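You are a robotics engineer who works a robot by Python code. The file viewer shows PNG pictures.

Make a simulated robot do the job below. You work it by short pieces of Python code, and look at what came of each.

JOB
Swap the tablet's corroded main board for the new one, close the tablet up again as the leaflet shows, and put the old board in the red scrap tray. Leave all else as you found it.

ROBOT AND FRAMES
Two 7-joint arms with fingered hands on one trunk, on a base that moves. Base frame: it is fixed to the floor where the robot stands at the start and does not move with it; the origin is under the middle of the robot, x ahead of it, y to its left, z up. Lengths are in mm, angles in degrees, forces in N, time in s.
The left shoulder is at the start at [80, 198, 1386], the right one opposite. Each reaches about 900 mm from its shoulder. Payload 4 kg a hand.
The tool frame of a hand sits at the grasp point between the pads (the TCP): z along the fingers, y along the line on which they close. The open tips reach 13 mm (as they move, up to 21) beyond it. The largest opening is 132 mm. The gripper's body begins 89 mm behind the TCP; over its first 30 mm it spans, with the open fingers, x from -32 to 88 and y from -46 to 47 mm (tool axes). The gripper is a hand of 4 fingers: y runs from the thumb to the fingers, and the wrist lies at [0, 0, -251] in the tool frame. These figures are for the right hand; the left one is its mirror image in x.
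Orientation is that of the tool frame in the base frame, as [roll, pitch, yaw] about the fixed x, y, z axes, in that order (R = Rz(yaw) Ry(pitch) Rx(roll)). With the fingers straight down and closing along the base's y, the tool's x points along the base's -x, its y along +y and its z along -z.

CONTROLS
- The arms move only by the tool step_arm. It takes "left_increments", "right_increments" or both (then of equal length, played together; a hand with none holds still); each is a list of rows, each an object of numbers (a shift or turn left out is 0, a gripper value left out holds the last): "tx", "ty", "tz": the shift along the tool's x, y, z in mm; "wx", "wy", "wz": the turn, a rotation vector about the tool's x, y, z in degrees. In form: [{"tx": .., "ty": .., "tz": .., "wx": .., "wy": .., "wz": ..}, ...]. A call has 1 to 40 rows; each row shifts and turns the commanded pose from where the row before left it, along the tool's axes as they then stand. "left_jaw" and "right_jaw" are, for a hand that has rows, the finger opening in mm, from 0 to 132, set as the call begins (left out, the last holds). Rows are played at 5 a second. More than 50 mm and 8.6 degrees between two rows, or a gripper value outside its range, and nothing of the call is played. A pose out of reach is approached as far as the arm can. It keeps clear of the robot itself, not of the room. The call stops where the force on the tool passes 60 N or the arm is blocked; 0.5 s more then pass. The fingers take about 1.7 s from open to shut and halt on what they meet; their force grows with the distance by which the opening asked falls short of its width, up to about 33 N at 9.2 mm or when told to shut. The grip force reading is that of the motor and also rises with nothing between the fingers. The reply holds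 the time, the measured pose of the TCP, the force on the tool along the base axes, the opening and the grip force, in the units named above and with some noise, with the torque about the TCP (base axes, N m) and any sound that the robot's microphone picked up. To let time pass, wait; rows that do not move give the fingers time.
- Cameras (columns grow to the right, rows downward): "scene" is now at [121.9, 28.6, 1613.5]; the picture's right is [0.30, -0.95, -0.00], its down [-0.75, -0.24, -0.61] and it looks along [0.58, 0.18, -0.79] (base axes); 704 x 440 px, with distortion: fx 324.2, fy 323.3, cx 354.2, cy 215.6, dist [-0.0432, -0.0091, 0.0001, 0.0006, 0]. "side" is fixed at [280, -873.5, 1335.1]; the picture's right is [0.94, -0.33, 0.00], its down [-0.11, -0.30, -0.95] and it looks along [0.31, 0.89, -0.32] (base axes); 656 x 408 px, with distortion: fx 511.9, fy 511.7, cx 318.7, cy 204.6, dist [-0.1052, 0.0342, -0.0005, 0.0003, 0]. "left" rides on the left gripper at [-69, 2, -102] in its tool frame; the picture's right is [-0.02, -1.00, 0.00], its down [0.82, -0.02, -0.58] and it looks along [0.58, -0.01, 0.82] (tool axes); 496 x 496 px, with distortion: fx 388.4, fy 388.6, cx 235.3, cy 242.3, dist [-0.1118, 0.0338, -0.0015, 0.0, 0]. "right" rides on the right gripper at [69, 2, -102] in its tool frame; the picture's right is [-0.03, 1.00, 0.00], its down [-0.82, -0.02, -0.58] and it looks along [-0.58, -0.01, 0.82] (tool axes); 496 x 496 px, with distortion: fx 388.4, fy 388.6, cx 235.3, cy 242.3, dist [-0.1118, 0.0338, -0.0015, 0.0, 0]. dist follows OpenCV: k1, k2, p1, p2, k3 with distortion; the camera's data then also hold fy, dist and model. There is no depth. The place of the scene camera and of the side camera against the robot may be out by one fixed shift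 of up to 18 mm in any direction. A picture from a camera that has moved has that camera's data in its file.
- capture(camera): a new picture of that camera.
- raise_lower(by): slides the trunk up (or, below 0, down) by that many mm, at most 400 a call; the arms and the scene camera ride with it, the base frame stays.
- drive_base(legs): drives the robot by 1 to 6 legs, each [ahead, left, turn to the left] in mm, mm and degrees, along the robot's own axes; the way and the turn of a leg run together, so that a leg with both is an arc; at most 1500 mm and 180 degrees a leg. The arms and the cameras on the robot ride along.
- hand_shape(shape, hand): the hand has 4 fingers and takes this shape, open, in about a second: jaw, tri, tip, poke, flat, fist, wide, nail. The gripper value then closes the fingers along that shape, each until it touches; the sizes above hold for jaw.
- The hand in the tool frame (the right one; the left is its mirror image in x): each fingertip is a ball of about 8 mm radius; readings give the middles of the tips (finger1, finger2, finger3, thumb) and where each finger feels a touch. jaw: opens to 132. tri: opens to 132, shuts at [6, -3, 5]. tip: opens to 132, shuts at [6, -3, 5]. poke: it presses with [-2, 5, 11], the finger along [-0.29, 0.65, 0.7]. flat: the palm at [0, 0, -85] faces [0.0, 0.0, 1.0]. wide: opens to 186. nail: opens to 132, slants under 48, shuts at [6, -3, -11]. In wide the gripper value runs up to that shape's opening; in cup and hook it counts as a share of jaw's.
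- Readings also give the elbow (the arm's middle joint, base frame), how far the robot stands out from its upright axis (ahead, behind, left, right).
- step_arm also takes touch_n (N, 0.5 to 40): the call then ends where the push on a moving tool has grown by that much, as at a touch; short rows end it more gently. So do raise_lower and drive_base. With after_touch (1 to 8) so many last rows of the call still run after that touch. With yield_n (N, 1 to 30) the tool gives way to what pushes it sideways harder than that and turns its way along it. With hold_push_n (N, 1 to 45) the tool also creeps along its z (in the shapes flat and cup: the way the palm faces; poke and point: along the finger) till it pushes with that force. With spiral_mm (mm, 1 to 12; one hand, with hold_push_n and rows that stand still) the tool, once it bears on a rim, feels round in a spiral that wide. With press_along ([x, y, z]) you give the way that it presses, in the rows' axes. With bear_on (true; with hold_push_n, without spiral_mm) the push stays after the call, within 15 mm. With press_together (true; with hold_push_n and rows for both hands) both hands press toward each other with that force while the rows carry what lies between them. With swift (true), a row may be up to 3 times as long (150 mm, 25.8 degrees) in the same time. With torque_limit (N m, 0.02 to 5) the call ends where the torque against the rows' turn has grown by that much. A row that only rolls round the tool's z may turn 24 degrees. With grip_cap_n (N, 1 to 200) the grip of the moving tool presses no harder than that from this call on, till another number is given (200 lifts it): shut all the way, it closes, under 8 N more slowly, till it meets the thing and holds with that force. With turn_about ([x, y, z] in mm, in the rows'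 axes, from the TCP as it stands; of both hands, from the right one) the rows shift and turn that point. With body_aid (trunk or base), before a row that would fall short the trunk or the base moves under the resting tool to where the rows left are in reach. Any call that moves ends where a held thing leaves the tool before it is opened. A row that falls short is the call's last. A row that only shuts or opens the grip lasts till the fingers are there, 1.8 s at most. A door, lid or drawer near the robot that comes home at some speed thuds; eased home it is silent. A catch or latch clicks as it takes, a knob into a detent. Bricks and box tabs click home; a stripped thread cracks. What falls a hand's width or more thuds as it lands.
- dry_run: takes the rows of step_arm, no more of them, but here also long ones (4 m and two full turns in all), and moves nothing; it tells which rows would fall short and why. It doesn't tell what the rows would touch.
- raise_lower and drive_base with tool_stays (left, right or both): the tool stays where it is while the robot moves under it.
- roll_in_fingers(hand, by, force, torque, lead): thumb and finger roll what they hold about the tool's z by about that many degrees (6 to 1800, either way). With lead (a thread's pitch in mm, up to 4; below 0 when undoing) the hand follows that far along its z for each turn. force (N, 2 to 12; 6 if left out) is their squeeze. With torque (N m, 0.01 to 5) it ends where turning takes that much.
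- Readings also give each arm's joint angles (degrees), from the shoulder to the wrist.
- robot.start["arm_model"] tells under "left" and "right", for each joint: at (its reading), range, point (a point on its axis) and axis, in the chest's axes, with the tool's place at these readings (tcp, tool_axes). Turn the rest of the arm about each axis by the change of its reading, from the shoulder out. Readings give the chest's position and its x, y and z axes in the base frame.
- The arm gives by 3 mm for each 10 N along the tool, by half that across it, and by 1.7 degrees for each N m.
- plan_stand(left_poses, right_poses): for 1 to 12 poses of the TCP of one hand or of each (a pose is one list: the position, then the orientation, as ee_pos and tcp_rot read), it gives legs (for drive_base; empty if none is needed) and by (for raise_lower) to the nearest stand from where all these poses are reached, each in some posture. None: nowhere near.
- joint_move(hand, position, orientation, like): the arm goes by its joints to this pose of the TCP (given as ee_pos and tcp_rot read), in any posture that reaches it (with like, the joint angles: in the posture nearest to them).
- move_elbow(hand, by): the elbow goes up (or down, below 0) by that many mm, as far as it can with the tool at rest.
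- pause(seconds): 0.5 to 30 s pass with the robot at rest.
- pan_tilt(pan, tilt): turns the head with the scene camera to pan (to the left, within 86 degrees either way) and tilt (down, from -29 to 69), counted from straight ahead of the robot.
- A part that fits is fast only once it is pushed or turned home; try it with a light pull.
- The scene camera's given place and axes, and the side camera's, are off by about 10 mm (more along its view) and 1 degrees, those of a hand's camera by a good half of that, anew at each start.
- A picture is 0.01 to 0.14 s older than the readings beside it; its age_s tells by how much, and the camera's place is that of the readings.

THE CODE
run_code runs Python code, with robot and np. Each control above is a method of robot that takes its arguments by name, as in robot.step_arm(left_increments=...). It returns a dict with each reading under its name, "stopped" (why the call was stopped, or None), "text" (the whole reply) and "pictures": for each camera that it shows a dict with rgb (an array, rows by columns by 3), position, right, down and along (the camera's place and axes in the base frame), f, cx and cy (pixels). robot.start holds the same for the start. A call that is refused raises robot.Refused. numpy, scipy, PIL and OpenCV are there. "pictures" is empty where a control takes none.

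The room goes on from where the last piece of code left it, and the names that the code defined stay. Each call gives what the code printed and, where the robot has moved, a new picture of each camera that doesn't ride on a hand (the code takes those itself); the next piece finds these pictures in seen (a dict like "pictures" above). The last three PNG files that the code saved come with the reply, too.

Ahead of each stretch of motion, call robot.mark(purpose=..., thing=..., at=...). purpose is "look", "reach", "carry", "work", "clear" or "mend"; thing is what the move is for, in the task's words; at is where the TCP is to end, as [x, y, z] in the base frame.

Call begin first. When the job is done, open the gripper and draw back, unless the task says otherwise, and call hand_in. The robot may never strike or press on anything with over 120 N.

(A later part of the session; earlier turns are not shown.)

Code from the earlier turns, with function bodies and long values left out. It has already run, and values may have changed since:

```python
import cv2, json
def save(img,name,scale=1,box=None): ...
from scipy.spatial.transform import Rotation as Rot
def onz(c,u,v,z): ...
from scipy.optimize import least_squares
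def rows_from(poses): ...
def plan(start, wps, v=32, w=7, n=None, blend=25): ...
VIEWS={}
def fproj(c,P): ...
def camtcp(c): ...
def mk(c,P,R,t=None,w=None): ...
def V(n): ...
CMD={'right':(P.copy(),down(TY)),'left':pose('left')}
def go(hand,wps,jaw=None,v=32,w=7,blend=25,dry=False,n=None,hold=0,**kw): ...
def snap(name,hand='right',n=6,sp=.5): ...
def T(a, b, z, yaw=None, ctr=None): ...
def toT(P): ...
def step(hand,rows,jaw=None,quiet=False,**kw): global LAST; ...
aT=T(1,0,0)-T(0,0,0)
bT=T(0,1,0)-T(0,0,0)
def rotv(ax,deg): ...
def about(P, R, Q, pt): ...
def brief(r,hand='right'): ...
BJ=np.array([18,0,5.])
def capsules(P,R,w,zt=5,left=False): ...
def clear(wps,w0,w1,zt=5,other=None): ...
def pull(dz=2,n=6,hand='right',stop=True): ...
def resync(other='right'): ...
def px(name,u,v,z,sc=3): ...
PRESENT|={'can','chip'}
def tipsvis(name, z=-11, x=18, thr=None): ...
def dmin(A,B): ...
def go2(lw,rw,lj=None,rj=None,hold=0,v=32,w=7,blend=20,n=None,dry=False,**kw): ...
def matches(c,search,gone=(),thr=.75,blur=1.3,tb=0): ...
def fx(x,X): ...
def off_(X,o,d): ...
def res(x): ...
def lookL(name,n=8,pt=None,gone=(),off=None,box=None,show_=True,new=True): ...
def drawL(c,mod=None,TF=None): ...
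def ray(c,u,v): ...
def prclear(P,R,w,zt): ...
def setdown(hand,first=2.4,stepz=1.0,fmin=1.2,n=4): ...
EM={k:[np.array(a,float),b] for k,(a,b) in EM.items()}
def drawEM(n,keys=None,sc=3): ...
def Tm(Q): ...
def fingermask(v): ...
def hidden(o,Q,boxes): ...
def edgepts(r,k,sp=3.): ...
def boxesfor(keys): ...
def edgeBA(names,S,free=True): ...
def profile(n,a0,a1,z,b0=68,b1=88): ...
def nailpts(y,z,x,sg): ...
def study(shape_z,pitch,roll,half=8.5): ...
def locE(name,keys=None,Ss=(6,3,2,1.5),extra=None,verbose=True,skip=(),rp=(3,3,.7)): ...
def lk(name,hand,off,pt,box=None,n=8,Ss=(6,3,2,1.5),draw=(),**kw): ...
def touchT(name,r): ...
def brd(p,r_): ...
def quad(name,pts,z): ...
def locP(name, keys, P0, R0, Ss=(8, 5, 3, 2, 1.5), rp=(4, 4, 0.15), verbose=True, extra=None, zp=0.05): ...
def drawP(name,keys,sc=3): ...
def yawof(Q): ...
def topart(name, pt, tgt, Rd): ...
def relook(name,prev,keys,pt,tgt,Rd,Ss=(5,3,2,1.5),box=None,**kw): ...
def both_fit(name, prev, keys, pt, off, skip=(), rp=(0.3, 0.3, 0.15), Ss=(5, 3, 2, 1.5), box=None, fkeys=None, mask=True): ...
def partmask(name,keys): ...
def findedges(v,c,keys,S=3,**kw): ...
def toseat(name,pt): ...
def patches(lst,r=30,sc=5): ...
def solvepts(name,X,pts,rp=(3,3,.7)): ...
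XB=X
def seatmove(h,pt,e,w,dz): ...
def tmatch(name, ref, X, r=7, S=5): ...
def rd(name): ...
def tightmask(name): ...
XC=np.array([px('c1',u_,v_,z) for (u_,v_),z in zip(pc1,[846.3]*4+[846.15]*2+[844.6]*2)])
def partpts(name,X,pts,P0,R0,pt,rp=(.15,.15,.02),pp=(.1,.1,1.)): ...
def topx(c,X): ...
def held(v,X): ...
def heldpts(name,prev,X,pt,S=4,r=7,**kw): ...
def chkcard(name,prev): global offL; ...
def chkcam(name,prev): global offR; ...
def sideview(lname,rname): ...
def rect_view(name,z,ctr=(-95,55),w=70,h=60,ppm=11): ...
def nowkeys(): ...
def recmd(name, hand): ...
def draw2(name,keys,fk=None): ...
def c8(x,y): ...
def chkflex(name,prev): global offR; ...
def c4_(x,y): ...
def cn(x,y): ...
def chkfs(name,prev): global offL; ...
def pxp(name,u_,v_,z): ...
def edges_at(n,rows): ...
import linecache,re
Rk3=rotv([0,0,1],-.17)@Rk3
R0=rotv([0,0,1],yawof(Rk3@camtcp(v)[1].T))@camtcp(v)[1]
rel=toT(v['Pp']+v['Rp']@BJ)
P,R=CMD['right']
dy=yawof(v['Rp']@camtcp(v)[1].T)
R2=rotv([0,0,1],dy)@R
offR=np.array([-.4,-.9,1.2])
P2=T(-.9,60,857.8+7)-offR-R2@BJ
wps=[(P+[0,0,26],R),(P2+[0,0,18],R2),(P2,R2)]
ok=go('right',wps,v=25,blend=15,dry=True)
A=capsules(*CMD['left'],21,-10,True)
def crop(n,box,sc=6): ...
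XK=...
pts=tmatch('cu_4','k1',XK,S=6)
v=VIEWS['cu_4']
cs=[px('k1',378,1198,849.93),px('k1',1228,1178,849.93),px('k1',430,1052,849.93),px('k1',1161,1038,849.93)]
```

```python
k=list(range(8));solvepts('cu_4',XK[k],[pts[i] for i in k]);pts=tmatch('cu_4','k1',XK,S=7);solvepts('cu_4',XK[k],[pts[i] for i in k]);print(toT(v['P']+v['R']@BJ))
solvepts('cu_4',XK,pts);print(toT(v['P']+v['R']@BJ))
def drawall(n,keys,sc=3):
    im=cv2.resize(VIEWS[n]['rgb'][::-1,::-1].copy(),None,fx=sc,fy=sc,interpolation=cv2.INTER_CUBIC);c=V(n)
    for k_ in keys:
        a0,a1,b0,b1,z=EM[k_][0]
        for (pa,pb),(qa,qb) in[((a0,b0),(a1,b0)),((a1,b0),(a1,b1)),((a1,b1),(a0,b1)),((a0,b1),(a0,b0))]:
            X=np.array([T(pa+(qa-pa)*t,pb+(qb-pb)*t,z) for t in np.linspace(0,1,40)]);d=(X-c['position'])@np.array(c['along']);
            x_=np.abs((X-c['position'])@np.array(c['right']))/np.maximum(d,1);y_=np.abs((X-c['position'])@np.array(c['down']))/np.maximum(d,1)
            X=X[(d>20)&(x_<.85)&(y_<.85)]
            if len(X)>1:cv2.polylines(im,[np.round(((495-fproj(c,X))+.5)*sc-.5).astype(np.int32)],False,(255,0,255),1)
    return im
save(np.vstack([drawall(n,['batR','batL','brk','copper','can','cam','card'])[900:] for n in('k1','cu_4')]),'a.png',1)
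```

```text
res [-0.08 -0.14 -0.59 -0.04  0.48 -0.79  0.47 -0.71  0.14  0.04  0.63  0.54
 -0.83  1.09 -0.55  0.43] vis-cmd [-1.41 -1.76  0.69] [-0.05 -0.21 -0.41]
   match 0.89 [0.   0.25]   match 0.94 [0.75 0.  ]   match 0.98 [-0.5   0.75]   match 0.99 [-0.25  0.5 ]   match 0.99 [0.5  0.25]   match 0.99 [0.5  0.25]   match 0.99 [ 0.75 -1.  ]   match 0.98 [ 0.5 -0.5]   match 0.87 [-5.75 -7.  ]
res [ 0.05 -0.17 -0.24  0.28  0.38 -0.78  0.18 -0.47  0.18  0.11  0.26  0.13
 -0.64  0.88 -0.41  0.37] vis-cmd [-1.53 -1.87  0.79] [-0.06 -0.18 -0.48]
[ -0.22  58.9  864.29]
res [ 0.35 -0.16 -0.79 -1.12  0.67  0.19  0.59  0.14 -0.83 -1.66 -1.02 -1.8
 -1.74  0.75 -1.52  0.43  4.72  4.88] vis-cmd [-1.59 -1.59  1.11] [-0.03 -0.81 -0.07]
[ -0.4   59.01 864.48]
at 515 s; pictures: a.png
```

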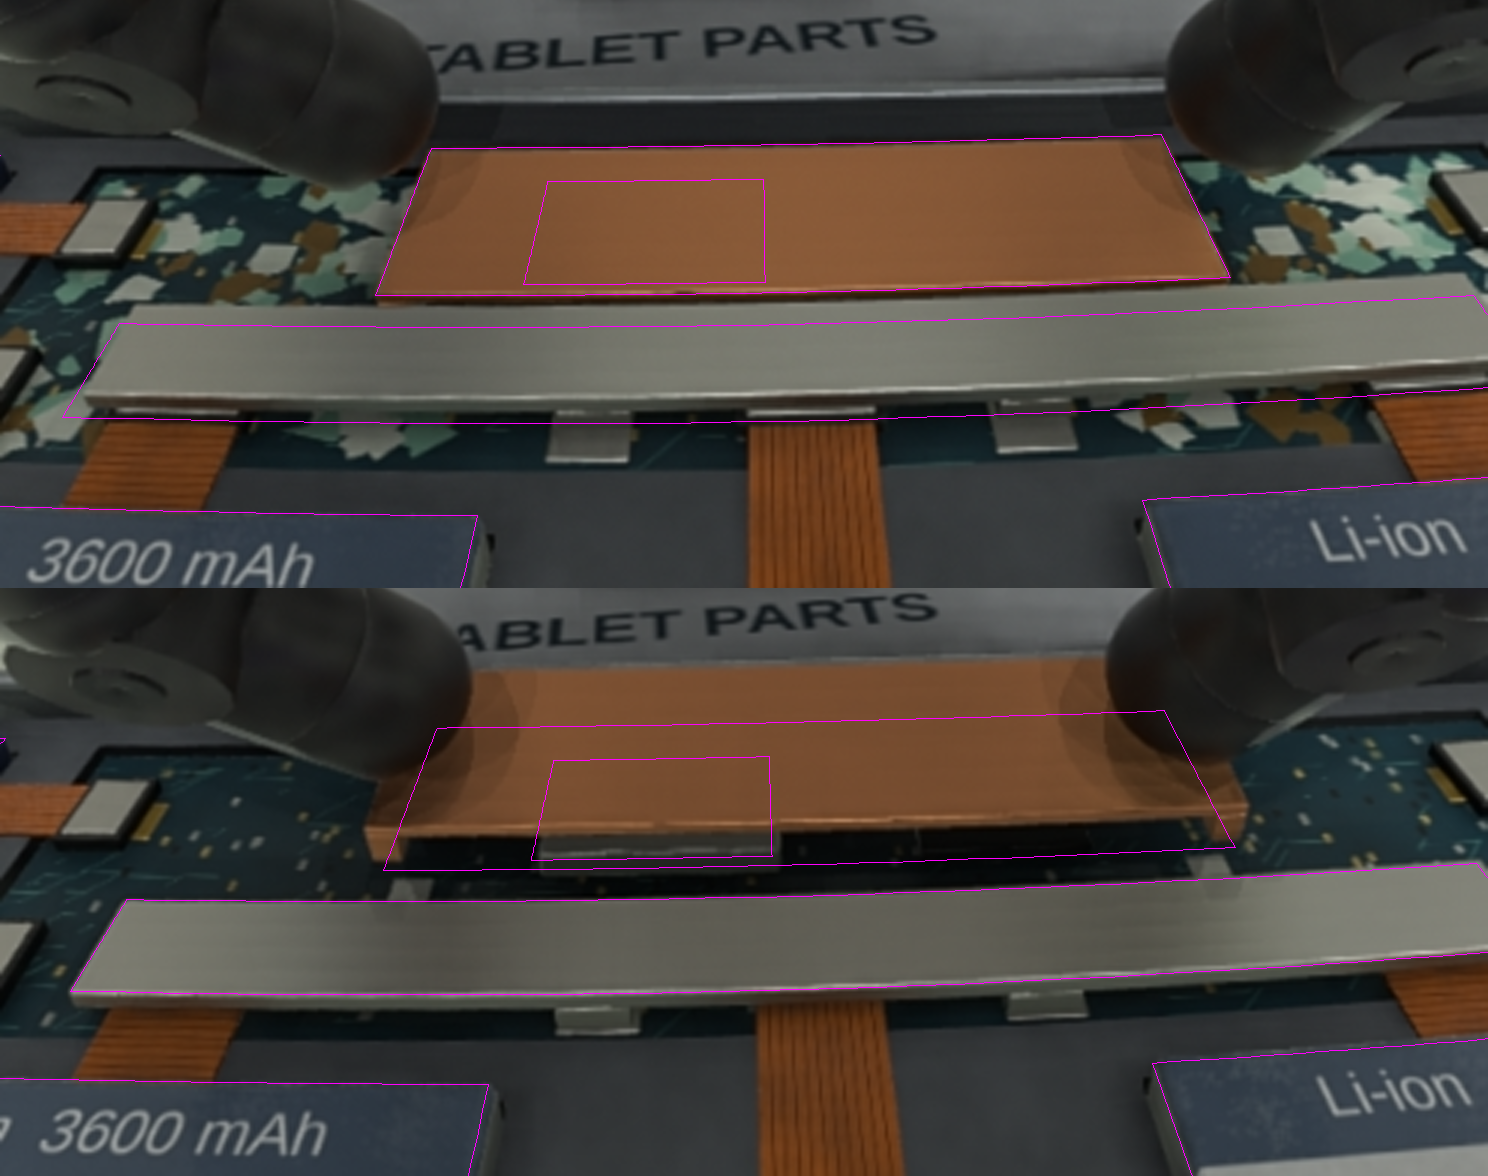

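```python
solvepts('cu_4',XK[k],[pts[i] for i in k])
def faredge(n,xs,y0=315,y1=340):
    im=VIEWS[n]['rgb'][::-1,::-1].astype(float);s=im[:,:,0]-im[:,:,2];o=[]
    for x in xs:
        l=s[y0:y1,x-3:x+4].mean(1);d=np.gradient(l);k_=np.argmax(d[1:-1])+1;o.append((x*3+1,(y0+k_+.5*(d[k_-1]-d[k_+1])/(d[k_-1]-2*d[k_]+d[k_+1]))*3+1))
    return o
def nearedge(n,xs,y0=362,y1=390):
    g=VIEWS[n]['rgb'][::-1,::-1].astype(float)[:,:,0];o=[]
    for x in xs:
        l=g[y0:y1,x-3:x+4].mean(1);d=l-np.convolve(l,np.ones(7)/7,'same');k_=np.argmax(d[3:-3])+3;o.append((x*3+1,(y0+k_+.5*(d[k_-1]-d[k_+1])/(d[k_-1]-2*d[k_]+d[k_+1]))*3+1))
    return o
xs=[190,230,270,310,345]
fe=faredge('k1',xs,340,360);ne=nearedge('k1',xs,385,402)
bF=np.mean([toT(px('k1',*p,849.93))[1] for p in fe]);bN=np.mean([toT(px('k1',*p,849.93))[1] for p in ne]);print(bF,bN,[round(toT(px('k1',*p,849.93))[1],2) for p in fe+ne])
def cufit(n,corners,R0,free=1.):
    v=VIEWS[n];fe=faredge(n,xs);ne=nearedge(n,xs);P0=T(-.3,59.9,857.7)-R0@BJ;pt=R0.T@(T(0,62,849.5)-P0)
    def po(x):
        P,R=about(P0,R0,Rot.from_rotvec(np.radians(x[3]*aT+x[4]*bT+np.array([0,0,x[5]]))).as_matrix(),pt);return P+x[0]*aT+x[1]*bT+[0,0,x[2]],R
    def res(x):
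        c=mk(v,*po(x));f=lambda p:toT(onz(c,495-((p[0]+.5)/3-.5),495-((p[1]+.5)/3-.5),849.93))
        return np.r_[[f(p)[1]-bF for p in fe],[f(p)[1]-bN for p in ne],(f(corners[0])[0]+37.41)*2,(f(corners[1])[0]-38.21)*2,x[2]*.5,x[3]*.01/free,x[4]*.3]
    r=least_squares(res,np.zeros(6));v['Pp'],v['Rp']=po(r.x);print(n,np.round(r.x,2),np.round(r.fun,2),'rel',np.round(toT(v['Pp']+v['Rp']@BJ),2));return pt
R0=rotv([0,0,1],yawof(Rk3@camtcp(VIEWS['cu_3'])[1].T))@camtcp(VIEWS['cu_3'])[1]
cufit('cu_3',[(362,1131),(1250,1107)],R0);ptC=cufit('cu_4',[(364.2,1140),(1248.7,1117.5)],R0)
v=VIEWS['cu_4'];e=(v['Pp']+v['Rp']@ptC)-(v['P']+v['R']@ptC);w=np.degrees(Rot.from_matrix(v['Rp']@v['R'].T).as_rotvec())
print('  to seat: a %.2f b %.2f z %.2f'%(e@aT,e@bT,e[2]),'about a %.2f b %.2f yaw %.2f'%(w@aT,w@bT,w[2]))
```

```text
res [ 0.05 -0.17 -0.24  0.28  0.38 -0.78  0.18 -0.47  0.18  0.11  0.26  0.13
 -0.64  0.88 -0.41  0.37] vis-cmd [-1.53 -1.87  0.79] [-0.06 -0.18 -0.48]
72.09693107158161 52.291317771001864 [np.float64(72.1), np.float64(72.11), np.float64(72.07), np.float64(72.08), np.float64(72.12), np.float64(52.27), np.float64(52.49), np.float64(52.24), np.float64(52.25), np.float64(52.2)]
cu_3 [ 0.39  0.81 -0.76  0.06  0.04  0.18] [ 0.04  0.01  0.01  0.    0.   -0.1   0.02  0.04 -0.   -0.04 -0.08  0.08
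 -0.38  0.    0.01] rel [  0.1   60.7  856.94]
cu_4 [ 0.36  1.15 -0.88 -6.09  0.43  1.  ] [-0.07 -0.05 -0.    0.07  0.16  0.    0.02  0.14  0.14 -0.39 -0.1   0.1
 -0.44 -0.06  0.13] rel [  0.15  61.93 856.99]
  to seat: a 0.20 b 2.15 z -7.48 about a -6.15 b 0.81 yaw 1.80
at 515 s; pictures: none, as the robot has not moved
```

```python
def cufit(n,corners,R0,free=1.):
    v=VIEWS[n];fe=faredge(n,xs);ne=nearedge(n,xs);P0=T(-.3,59.9,857.7)-R0@BJ;pt=R0.T@(T(0,62,849.5)-P0)
    def po(x):
        P,R=about(P0,R0,Rot.from_rotvec(np.radians(x[3]*aT+x[4]*bT+np.array([0,0,x[5]]))).as_matrix(),pt);return P+x[0]*aT+x[1]*bT+[0,0,x[2]],R
    def res(x):
        c=mk(v,*po(x));f=lambda p:toT(onz(c,495-((p[0]+.5)/3-.5),495-((p[1]+.5)/3-.5),849.93))
        return np.r_[[f(p)[1]-bF for p in fe],[f(p)[1]-bN for p in ne],(f(corners[0])[0]+37.41)*2,(f(corners[1])[0]-38.21)*2,(x[2]+.8)*.8,x[3]*.01/free,x[4]*3]
    r=least_squares(res,np.zeros(6));v['Pp'],v['Rp']=po(r.x);print(n,np.round(r.x,2),np.round(r.fun,2),'rel',np.round(toT(v['Pp']+v['Rp']@BJ),2));return pt
R0cu=R0.copy()
ptC=cufit('cu_4',[(364.2,1140),(1248.7,1117.5)],R0cu)
v=VIEWS['cu_4'];e=(v['Pp']+v['Rp']@ptC)-(v['P']+v['R']@ptC);w=np.degrees(Rot.from_matrix(v['Rp']@v['R'].T).as_rotvec())
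print('  to seat: a %.2f b %.2f z %.2f'%(e@aT,e@bT,e[2]),'about a %.2f b %.2f yaw %.2f'%(w@aT,w@bT,w[2]))
w2=(w@aT)*aT+np.array([0,0,.7*w[2]]);P1,R1=seatmove('right',ptC,e,w2,2.5);print(np.degrees(np.arccos(-R1[2,2])))
robot.mark(purpose='work',thing='copper heat strip',at=(P1-[0,0,2.5]).tolist())
r=go('right',[(P1+[0,0,2],R1),(P1,R1)],n=5,hold=2,quiet=True);brief(r)
offR=v['P']-v['P0']
snap('cu_5','right',8);v=VIEWS['cu_5'];v['P']=v['P0']+offR
pts=tmatch('cu_5','k1',XK[:8],S=7);solvepts('cu_5',XK[:8],pts);pts=tmatch('cu_5','k1',XK[:8],S=3);solvepts('cu_5',XK[:8],pts)
save(drawall('cu_5',['batR','batL','brk','copper','can','cam','card'])[750:],'a.png',1)
save(np.hstack([crop('cu_5',(105,345,165,400),12),crop('cu_5',(370,345,430,400),12)]),'b.png',1)
```

```text
cu_4 [ 0.32  1.23 -0.96 -6.11  0.    0.52] [-0.1  -0.07 -0.01  0.06  0.16  0.04  0.04  0.15  0.14 -0.4  -0.04  0.04
 -0.13 -0.06  0.01] rel [  0.03  62.01 856.92]
  to seat: a 0.16 b 2.23 z -7.55 about a -6.17 b 0.39 yaw 1.31
23.831840943828873
t 516.3 None w 44.6 gf 20.2 F [0.07, -0.37, -0.4] Fo [-0.25, -0.1, -0.04] 
  touch [[19.0, 36.5, 13.6], None, None, [20.0, -38.7, 12.6]] 
  tips [[18.3, 37.1, 5.2], [-18.4, 6.9, -1.7], [-18.0, -5.6, -2.0], [17.7, -34.9, 4.6]]
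   match 0.88 [ 0.5 -3.5]   match 0.87 [-0.5 -2. ]   match 0.98 [ 2.25 -5.  ]   match 0.99 [ 1.5  -4.75]   match 0.99 [-1.25 -2.75]   match 0.99 [-1.25 -2.5 ]   match 0.99 [ 3.5  -4.25]   match 0.99 [ 3.75 -3.75]
res [ 0.3  -0.76 -0.3  -0.57  0.28 -0.42  0.22 -0.29  0.18  0.55  0.2   0.54
 -0.57  0.96 -0.59  0.26] vis-cmd [-0.78 -2.14  0.89] [-0.09 -0.13 -0.49]
   match 0.88 [-0.25  0.75]   match 0.87 [0.5 0.5]   match 0.99 [-0.25  0.5 ]   match 0.99 [-0.25  0.25]   match 0.99 [ 0.  -0.5]   match 0.99 [-0.25 -0.75]   match 0.99 [ 0.5 -1. ]   match 0.99 [ 0.5 -0.5]
res [ 0.31 -0.78 -0.39 -0.57  0.23 -0.5   0.27 -0.26  0.11  0.42  0.35  0.67
 -0.58  0.92 -0.59  0.42] vis-cmd [-0.79 -2.16  0.93] [-0.06 -0.14 -0.47]
at 516 s; pictures: scene, side, a.png, b.png
```

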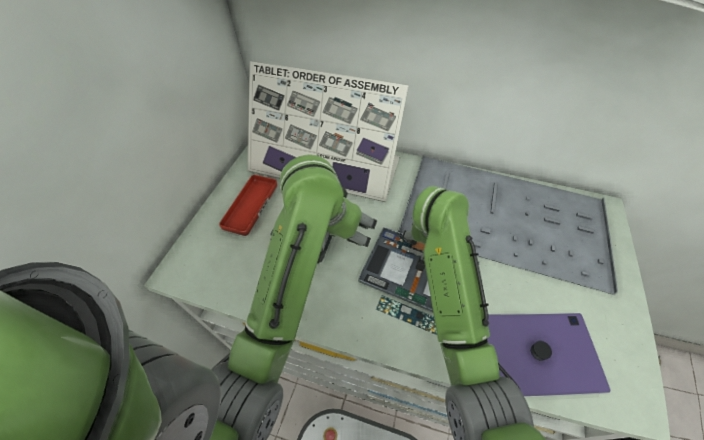

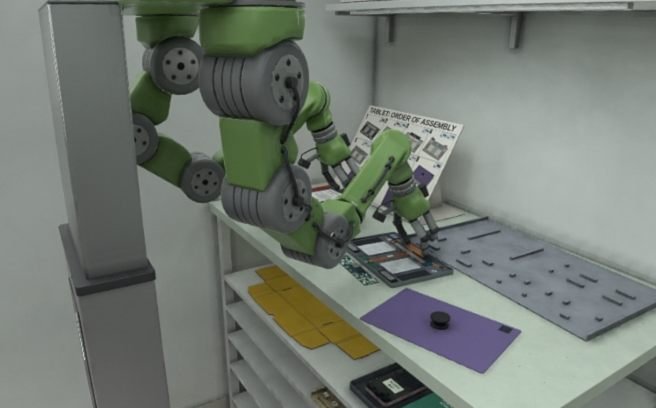

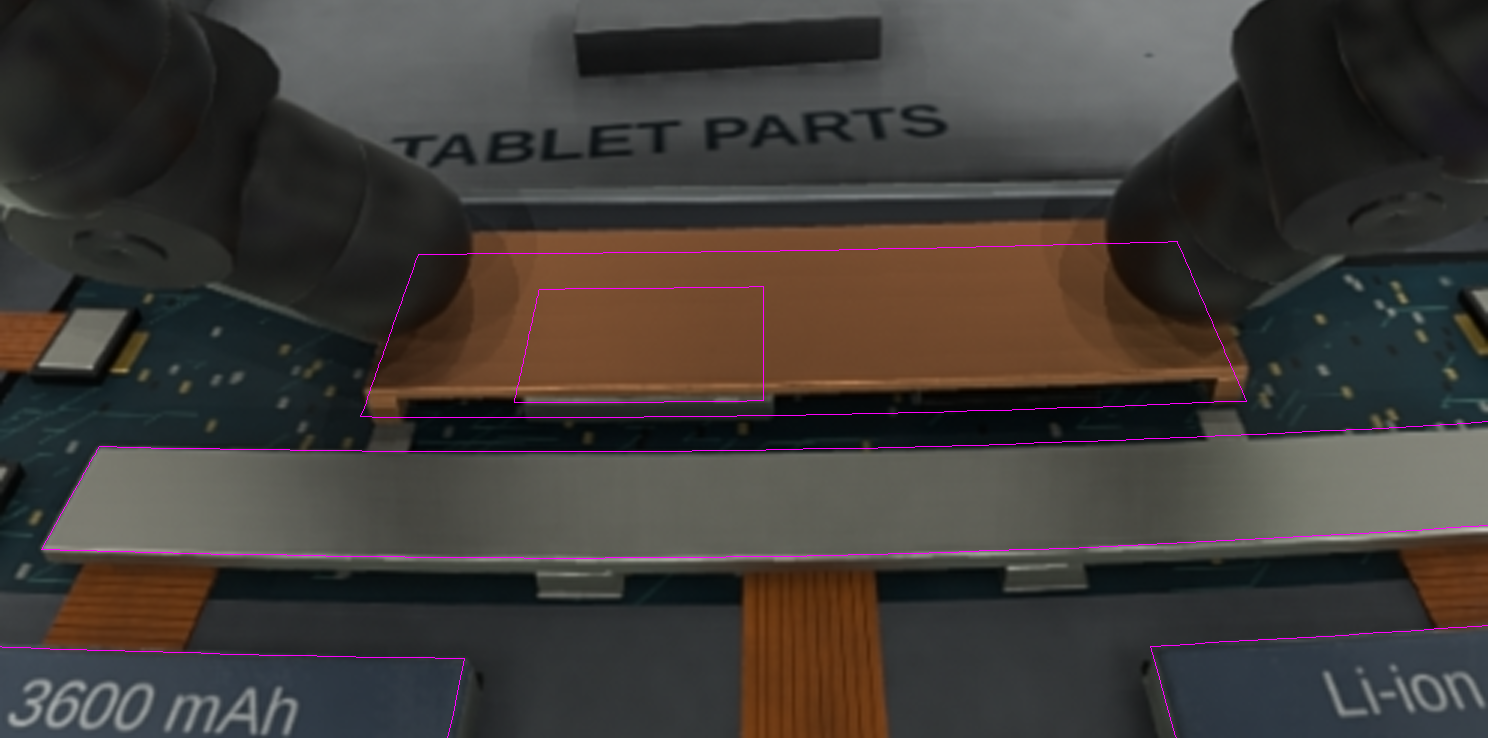

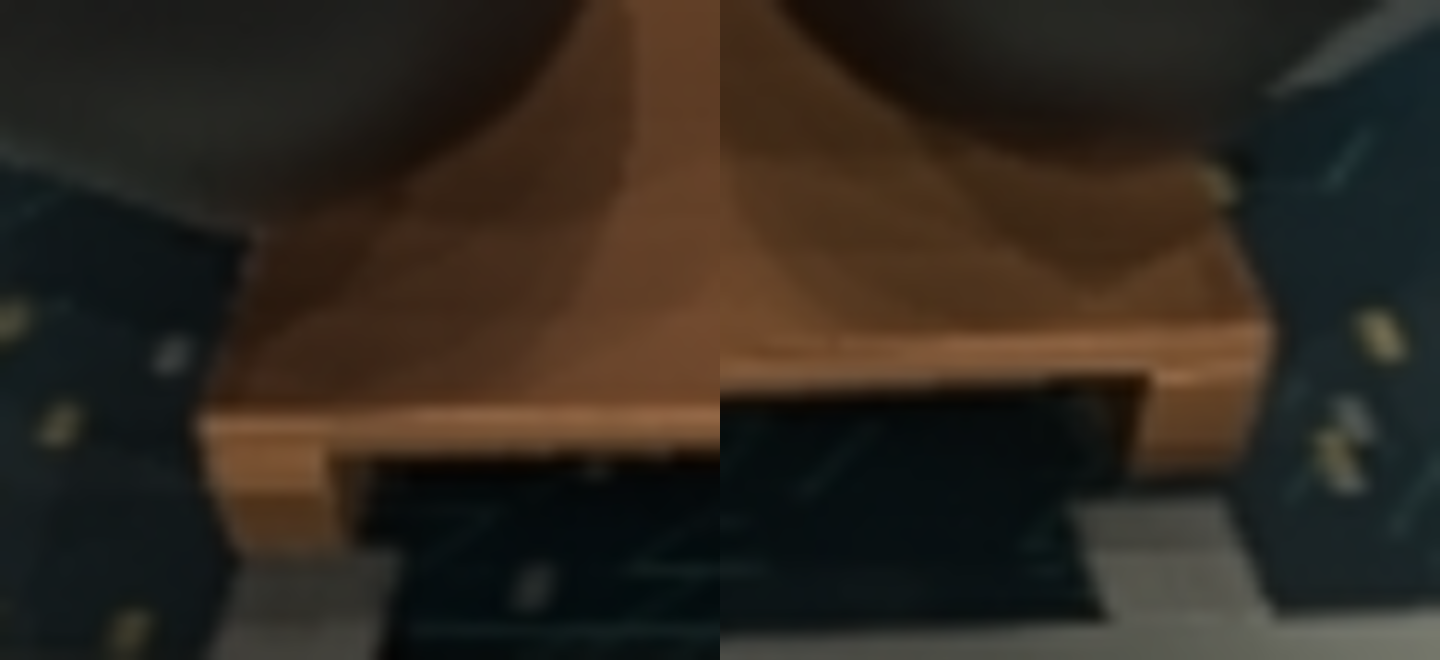

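```python
ptC=cufit('cu_5',[(364.5,1140),(1248.5,1118.5)],R0cu)
v=VIEWS['cu_5'];e=(v['Pp']+v['Rp']@ptC)-(v['P']+v['R']@ptC);w=np.degrees(Rot.from_matrix(v['Rp']@v['R'].T).as_rotvec())
print('  to seat: a %.2f b %.2f z %.2f'%(e@aT,e@bT,e[2]),'about a %.2f b %.2f yaw %.2f'%(w@aT,w@bT,w[2]))
```

```text
cu_5 [ 0.45  1.48 -1.08 -7.35 -0.   -0.2 ] [ 0.19  0.06 -0.01 -0.07 -0.12 -0.82  0.45  0.47  0.11 -0.25 -0.08  0.08
 -0.22 -0.07 -0.01] rel [  0.14  62.44 856.82]
  to seat: a -0.20 b -0.49 z -2.73 about a -1.34 b 0.11 yaw -0.69
at 516 s; pictures: none, as the robot has not moved
```

```python
P1,R1=seatmove('right',ptC,-.2*aT-.4*bT+np.array([0,0,-2.7]),-.8*aT+np.array([0,0,-.35]),0)
poses=[CMD['right'],(P1+[0,0,1.8],R1),(P1+[0,0,.7],R1),(P1+[0,0,-.4],R1),(P1+[0,0,-1.4],R1)]
r=step('right',rows_from(poses)+[{'tz':0.}]*3,quiet=True);brief(r)
offR=v['P']-v['P0']
snap('cu_6','right',8);v=VIEWS['cu_6'];v['P']=v['P0']+offR
pts=tmatch('cu_6','k1',XK[:8],S=7);solvepts('cu_6',XK[:8],pts)
save(drawall('cu_6',['batR','batL','brk','copper','cam','card'])[750:],'a.png',1)
```

```text
t 517.8 None w 44.6 gf 20.1 F [-0.69, 0.03, 4.69] Fo [0.08, 0.06, 0.13] 
  touch [[19.5, 37.1, 14.0], None, None, [19.5, -38.1, 13.1]] 
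  tips [[18.3, 37.1, 5.2], [-18.4, 6.9, -1.7], [-18.0, -5.6, -2.0], [17.7, -34.9, 4.6]]
  >> heard: snap
   match 0.86 [-4.   -0.75]   match 0.90 [1.75 1.25]   match 0.98 [-5.75 -1.75]   match 0.99 [-5.25 -1.5 ]   match 0.99 [3. 1.]   match 0.99 [3.75 1.25]   match 0.99 [-2.25 -4.75]   match 0.99 [-2.5  -4.25]
res [ 0.35 -0.59 -0.3  -0.63  0.05 -0.55  0.15 -0.31  0.15  0.52  0.25  0.49
 -0.4   0.99 -0.44  0.42] vis-cmd [-1.76 -2.31  2.83] [-0.   -0.17 -0.53]
at 518 s; pictures: scene, side, a.png
```

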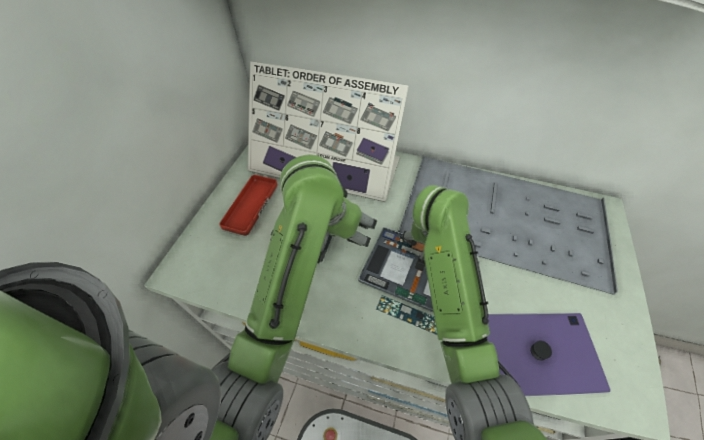

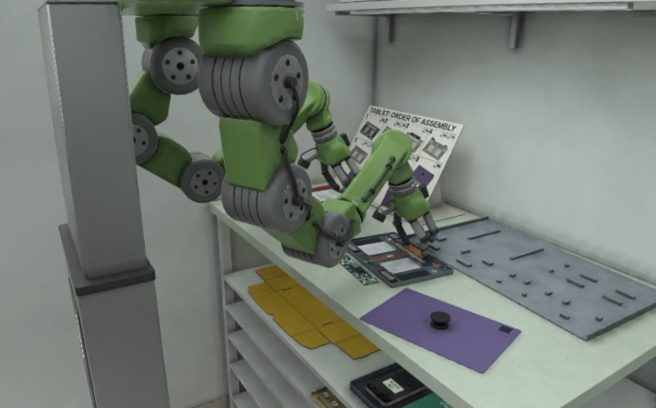

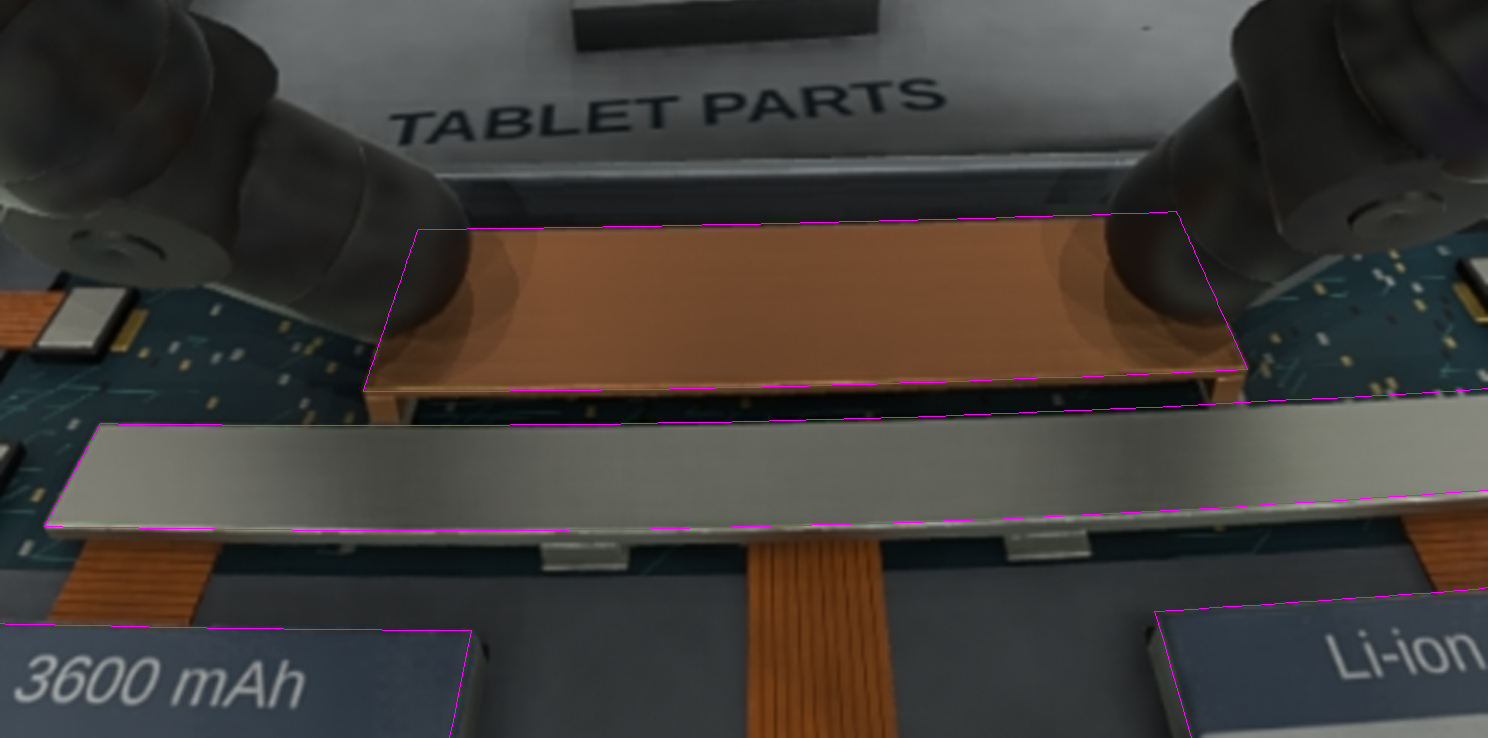

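```python
P,R=CMD['right']
robot.mark(purpose='clear',thing='copper heat strip',at=(P+[0,0,40]).tolist())
r=step('right',rows_from([(P+[0,0,z],R) for z in (0,.8,1.5,2,2.6,4,9,20,33,40)]),jaw=68,quiet=True);brief(r)
PRESENT.add('copper')
snap('cu_7','right',8);v=VIEWS['cu_7'];v['P']=v['P0']+[-1,-1.8,.8]
o=locE('cu_7',keys=['batR','batL','brk','tabL','tabS','card','cam','copper','cardlab']);offR=o
save(drawall('cu_7',['batR','batL','brk','copper','cam','card']),'a.png',1)
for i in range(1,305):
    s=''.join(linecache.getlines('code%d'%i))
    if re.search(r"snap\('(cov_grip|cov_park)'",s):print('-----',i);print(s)
print(list(VIEWS))
```

```text
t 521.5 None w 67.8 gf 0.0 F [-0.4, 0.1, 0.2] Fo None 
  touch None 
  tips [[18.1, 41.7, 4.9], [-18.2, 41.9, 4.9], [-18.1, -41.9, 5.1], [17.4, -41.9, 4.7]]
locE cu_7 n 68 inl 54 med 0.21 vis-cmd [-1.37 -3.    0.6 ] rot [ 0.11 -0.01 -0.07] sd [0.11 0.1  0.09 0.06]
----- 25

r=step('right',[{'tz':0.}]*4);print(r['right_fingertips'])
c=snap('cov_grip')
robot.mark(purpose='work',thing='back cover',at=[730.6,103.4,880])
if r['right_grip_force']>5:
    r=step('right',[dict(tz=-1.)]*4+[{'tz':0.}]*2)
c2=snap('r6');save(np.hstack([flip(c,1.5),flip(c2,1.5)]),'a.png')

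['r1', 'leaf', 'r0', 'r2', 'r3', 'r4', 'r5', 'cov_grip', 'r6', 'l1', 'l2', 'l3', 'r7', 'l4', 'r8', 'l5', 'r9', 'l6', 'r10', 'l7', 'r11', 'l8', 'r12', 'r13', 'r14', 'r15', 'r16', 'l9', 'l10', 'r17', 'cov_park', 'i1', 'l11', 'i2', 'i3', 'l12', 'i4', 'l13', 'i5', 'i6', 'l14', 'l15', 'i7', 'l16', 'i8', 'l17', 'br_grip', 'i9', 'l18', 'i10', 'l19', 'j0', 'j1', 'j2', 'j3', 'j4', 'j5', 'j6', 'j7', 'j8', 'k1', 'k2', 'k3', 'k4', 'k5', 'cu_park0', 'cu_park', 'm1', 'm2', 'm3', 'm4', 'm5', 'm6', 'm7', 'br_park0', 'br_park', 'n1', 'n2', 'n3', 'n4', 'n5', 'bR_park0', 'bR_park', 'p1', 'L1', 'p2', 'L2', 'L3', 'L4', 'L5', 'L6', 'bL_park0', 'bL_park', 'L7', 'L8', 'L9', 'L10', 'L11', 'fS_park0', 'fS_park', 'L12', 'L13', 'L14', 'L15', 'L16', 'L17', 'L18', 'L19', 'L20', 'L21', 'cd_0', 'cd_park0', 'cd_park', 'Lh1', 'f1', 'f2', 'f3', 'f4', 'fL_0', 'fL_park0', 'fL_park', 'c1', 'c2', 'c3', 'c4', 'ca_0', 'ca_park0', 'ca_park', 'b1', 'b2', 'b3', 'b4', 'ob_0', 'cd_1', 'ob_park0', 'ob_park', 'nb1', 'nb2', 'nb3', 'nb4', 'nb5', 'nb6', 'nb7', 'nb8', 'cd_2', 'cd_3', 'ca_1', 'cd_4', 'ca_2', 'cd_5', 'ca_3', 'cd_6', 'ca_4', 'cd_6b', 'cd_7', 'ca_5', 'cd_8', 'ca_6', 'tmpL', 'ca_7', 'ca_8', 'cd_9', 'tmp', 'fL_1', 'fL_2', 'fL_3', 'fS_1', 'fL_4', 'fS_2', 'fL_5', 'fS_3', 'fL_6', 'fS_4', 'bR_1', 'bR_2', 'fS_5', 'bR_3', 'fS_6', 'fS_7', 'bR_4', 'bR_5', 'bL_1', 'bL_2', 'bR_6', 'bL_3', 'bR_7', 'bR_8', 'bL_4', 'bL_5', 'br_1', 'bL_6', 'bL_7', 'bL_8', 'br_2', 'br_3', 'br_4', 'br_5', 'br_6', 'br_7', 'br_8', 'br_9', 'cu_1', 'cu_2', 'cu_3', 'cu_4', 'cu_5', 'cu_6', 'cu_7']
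at 522 s; pictures: scene, side, a.png
```

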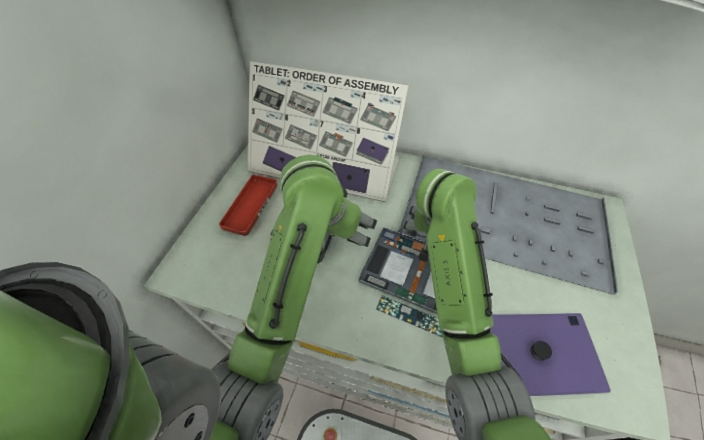

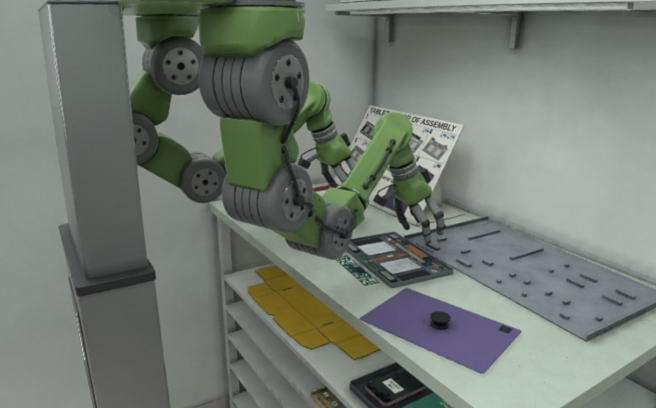

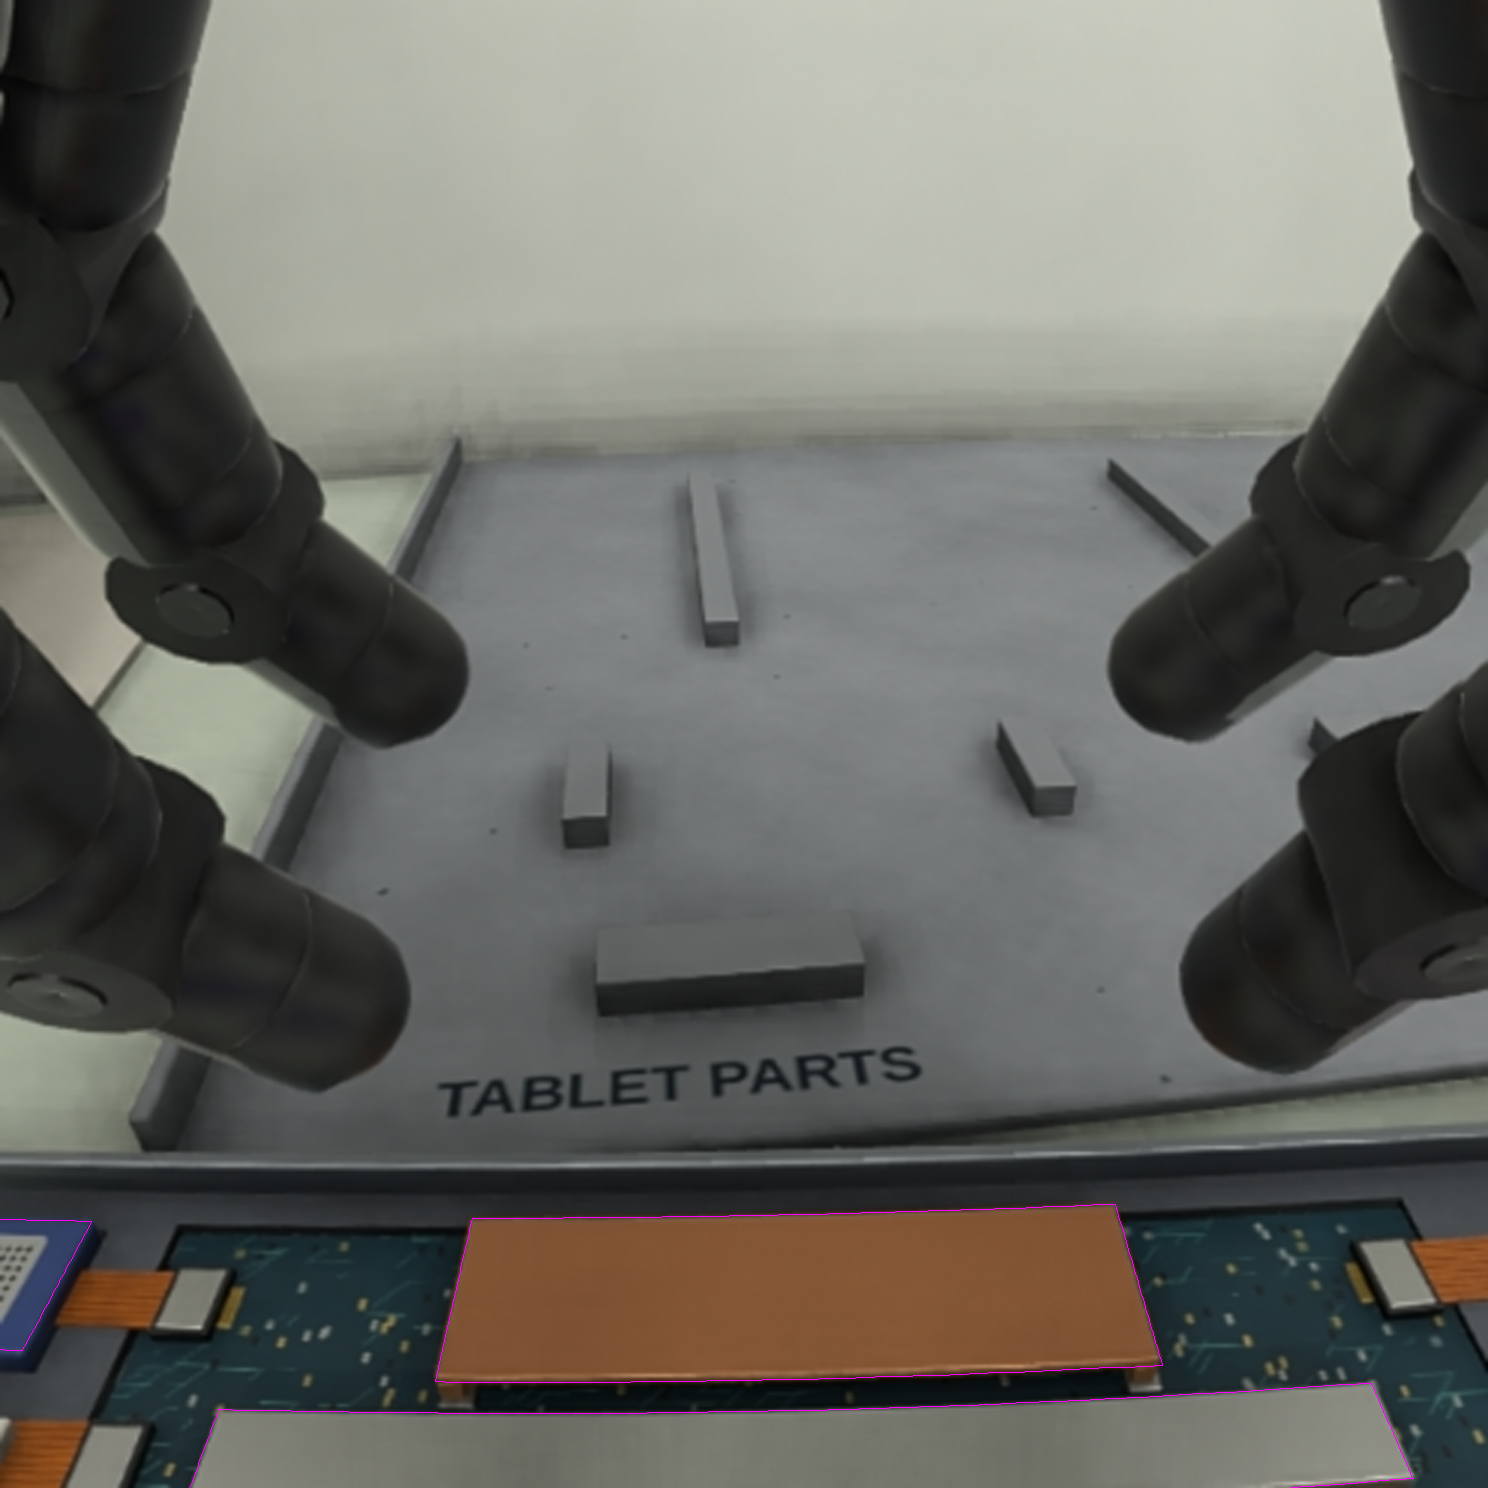

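```python
f=lambda n,s=1.0:cv2.resize(VIEWS[n]['rgb'][::-1,::-1].copy(),None,fx=s,fy=s,interpolation=cv2.INTER_CUBIC)
save(np.vstack([np.hstack([f(n) for n in('r2','r3','r4')]),np.hstack([f(n) for n in('r5','cov_grip','r16')]),np.hstack([f(n) for n in('r17','cov_park','i1')])]),'a.png')
save(f('leaf',3),'b.png')
for n in('r2','r3','r4','r5','cov_grip','r16','r17','cov_park'):
    v=VIEWS[n];print(n,v.get('P0'),v['P'],np.round(Rot.from_matrix(v['R']).as_euler('xyz',degrees=True),2),v.get('w'),v.get('tips'))
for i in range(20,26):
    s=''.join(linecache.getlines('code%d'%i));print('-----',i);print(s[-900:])
```

```text
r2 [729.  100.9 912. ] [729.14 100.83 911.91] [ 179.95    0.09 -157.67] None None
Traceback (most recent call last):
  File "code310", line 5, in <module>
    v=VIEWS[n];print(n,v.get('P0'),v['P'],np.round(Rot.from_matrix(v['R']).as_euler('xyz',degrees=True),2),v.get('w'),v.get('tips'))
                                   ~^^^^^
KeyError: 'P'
at 522 s; pictures: a.png, b.png
```

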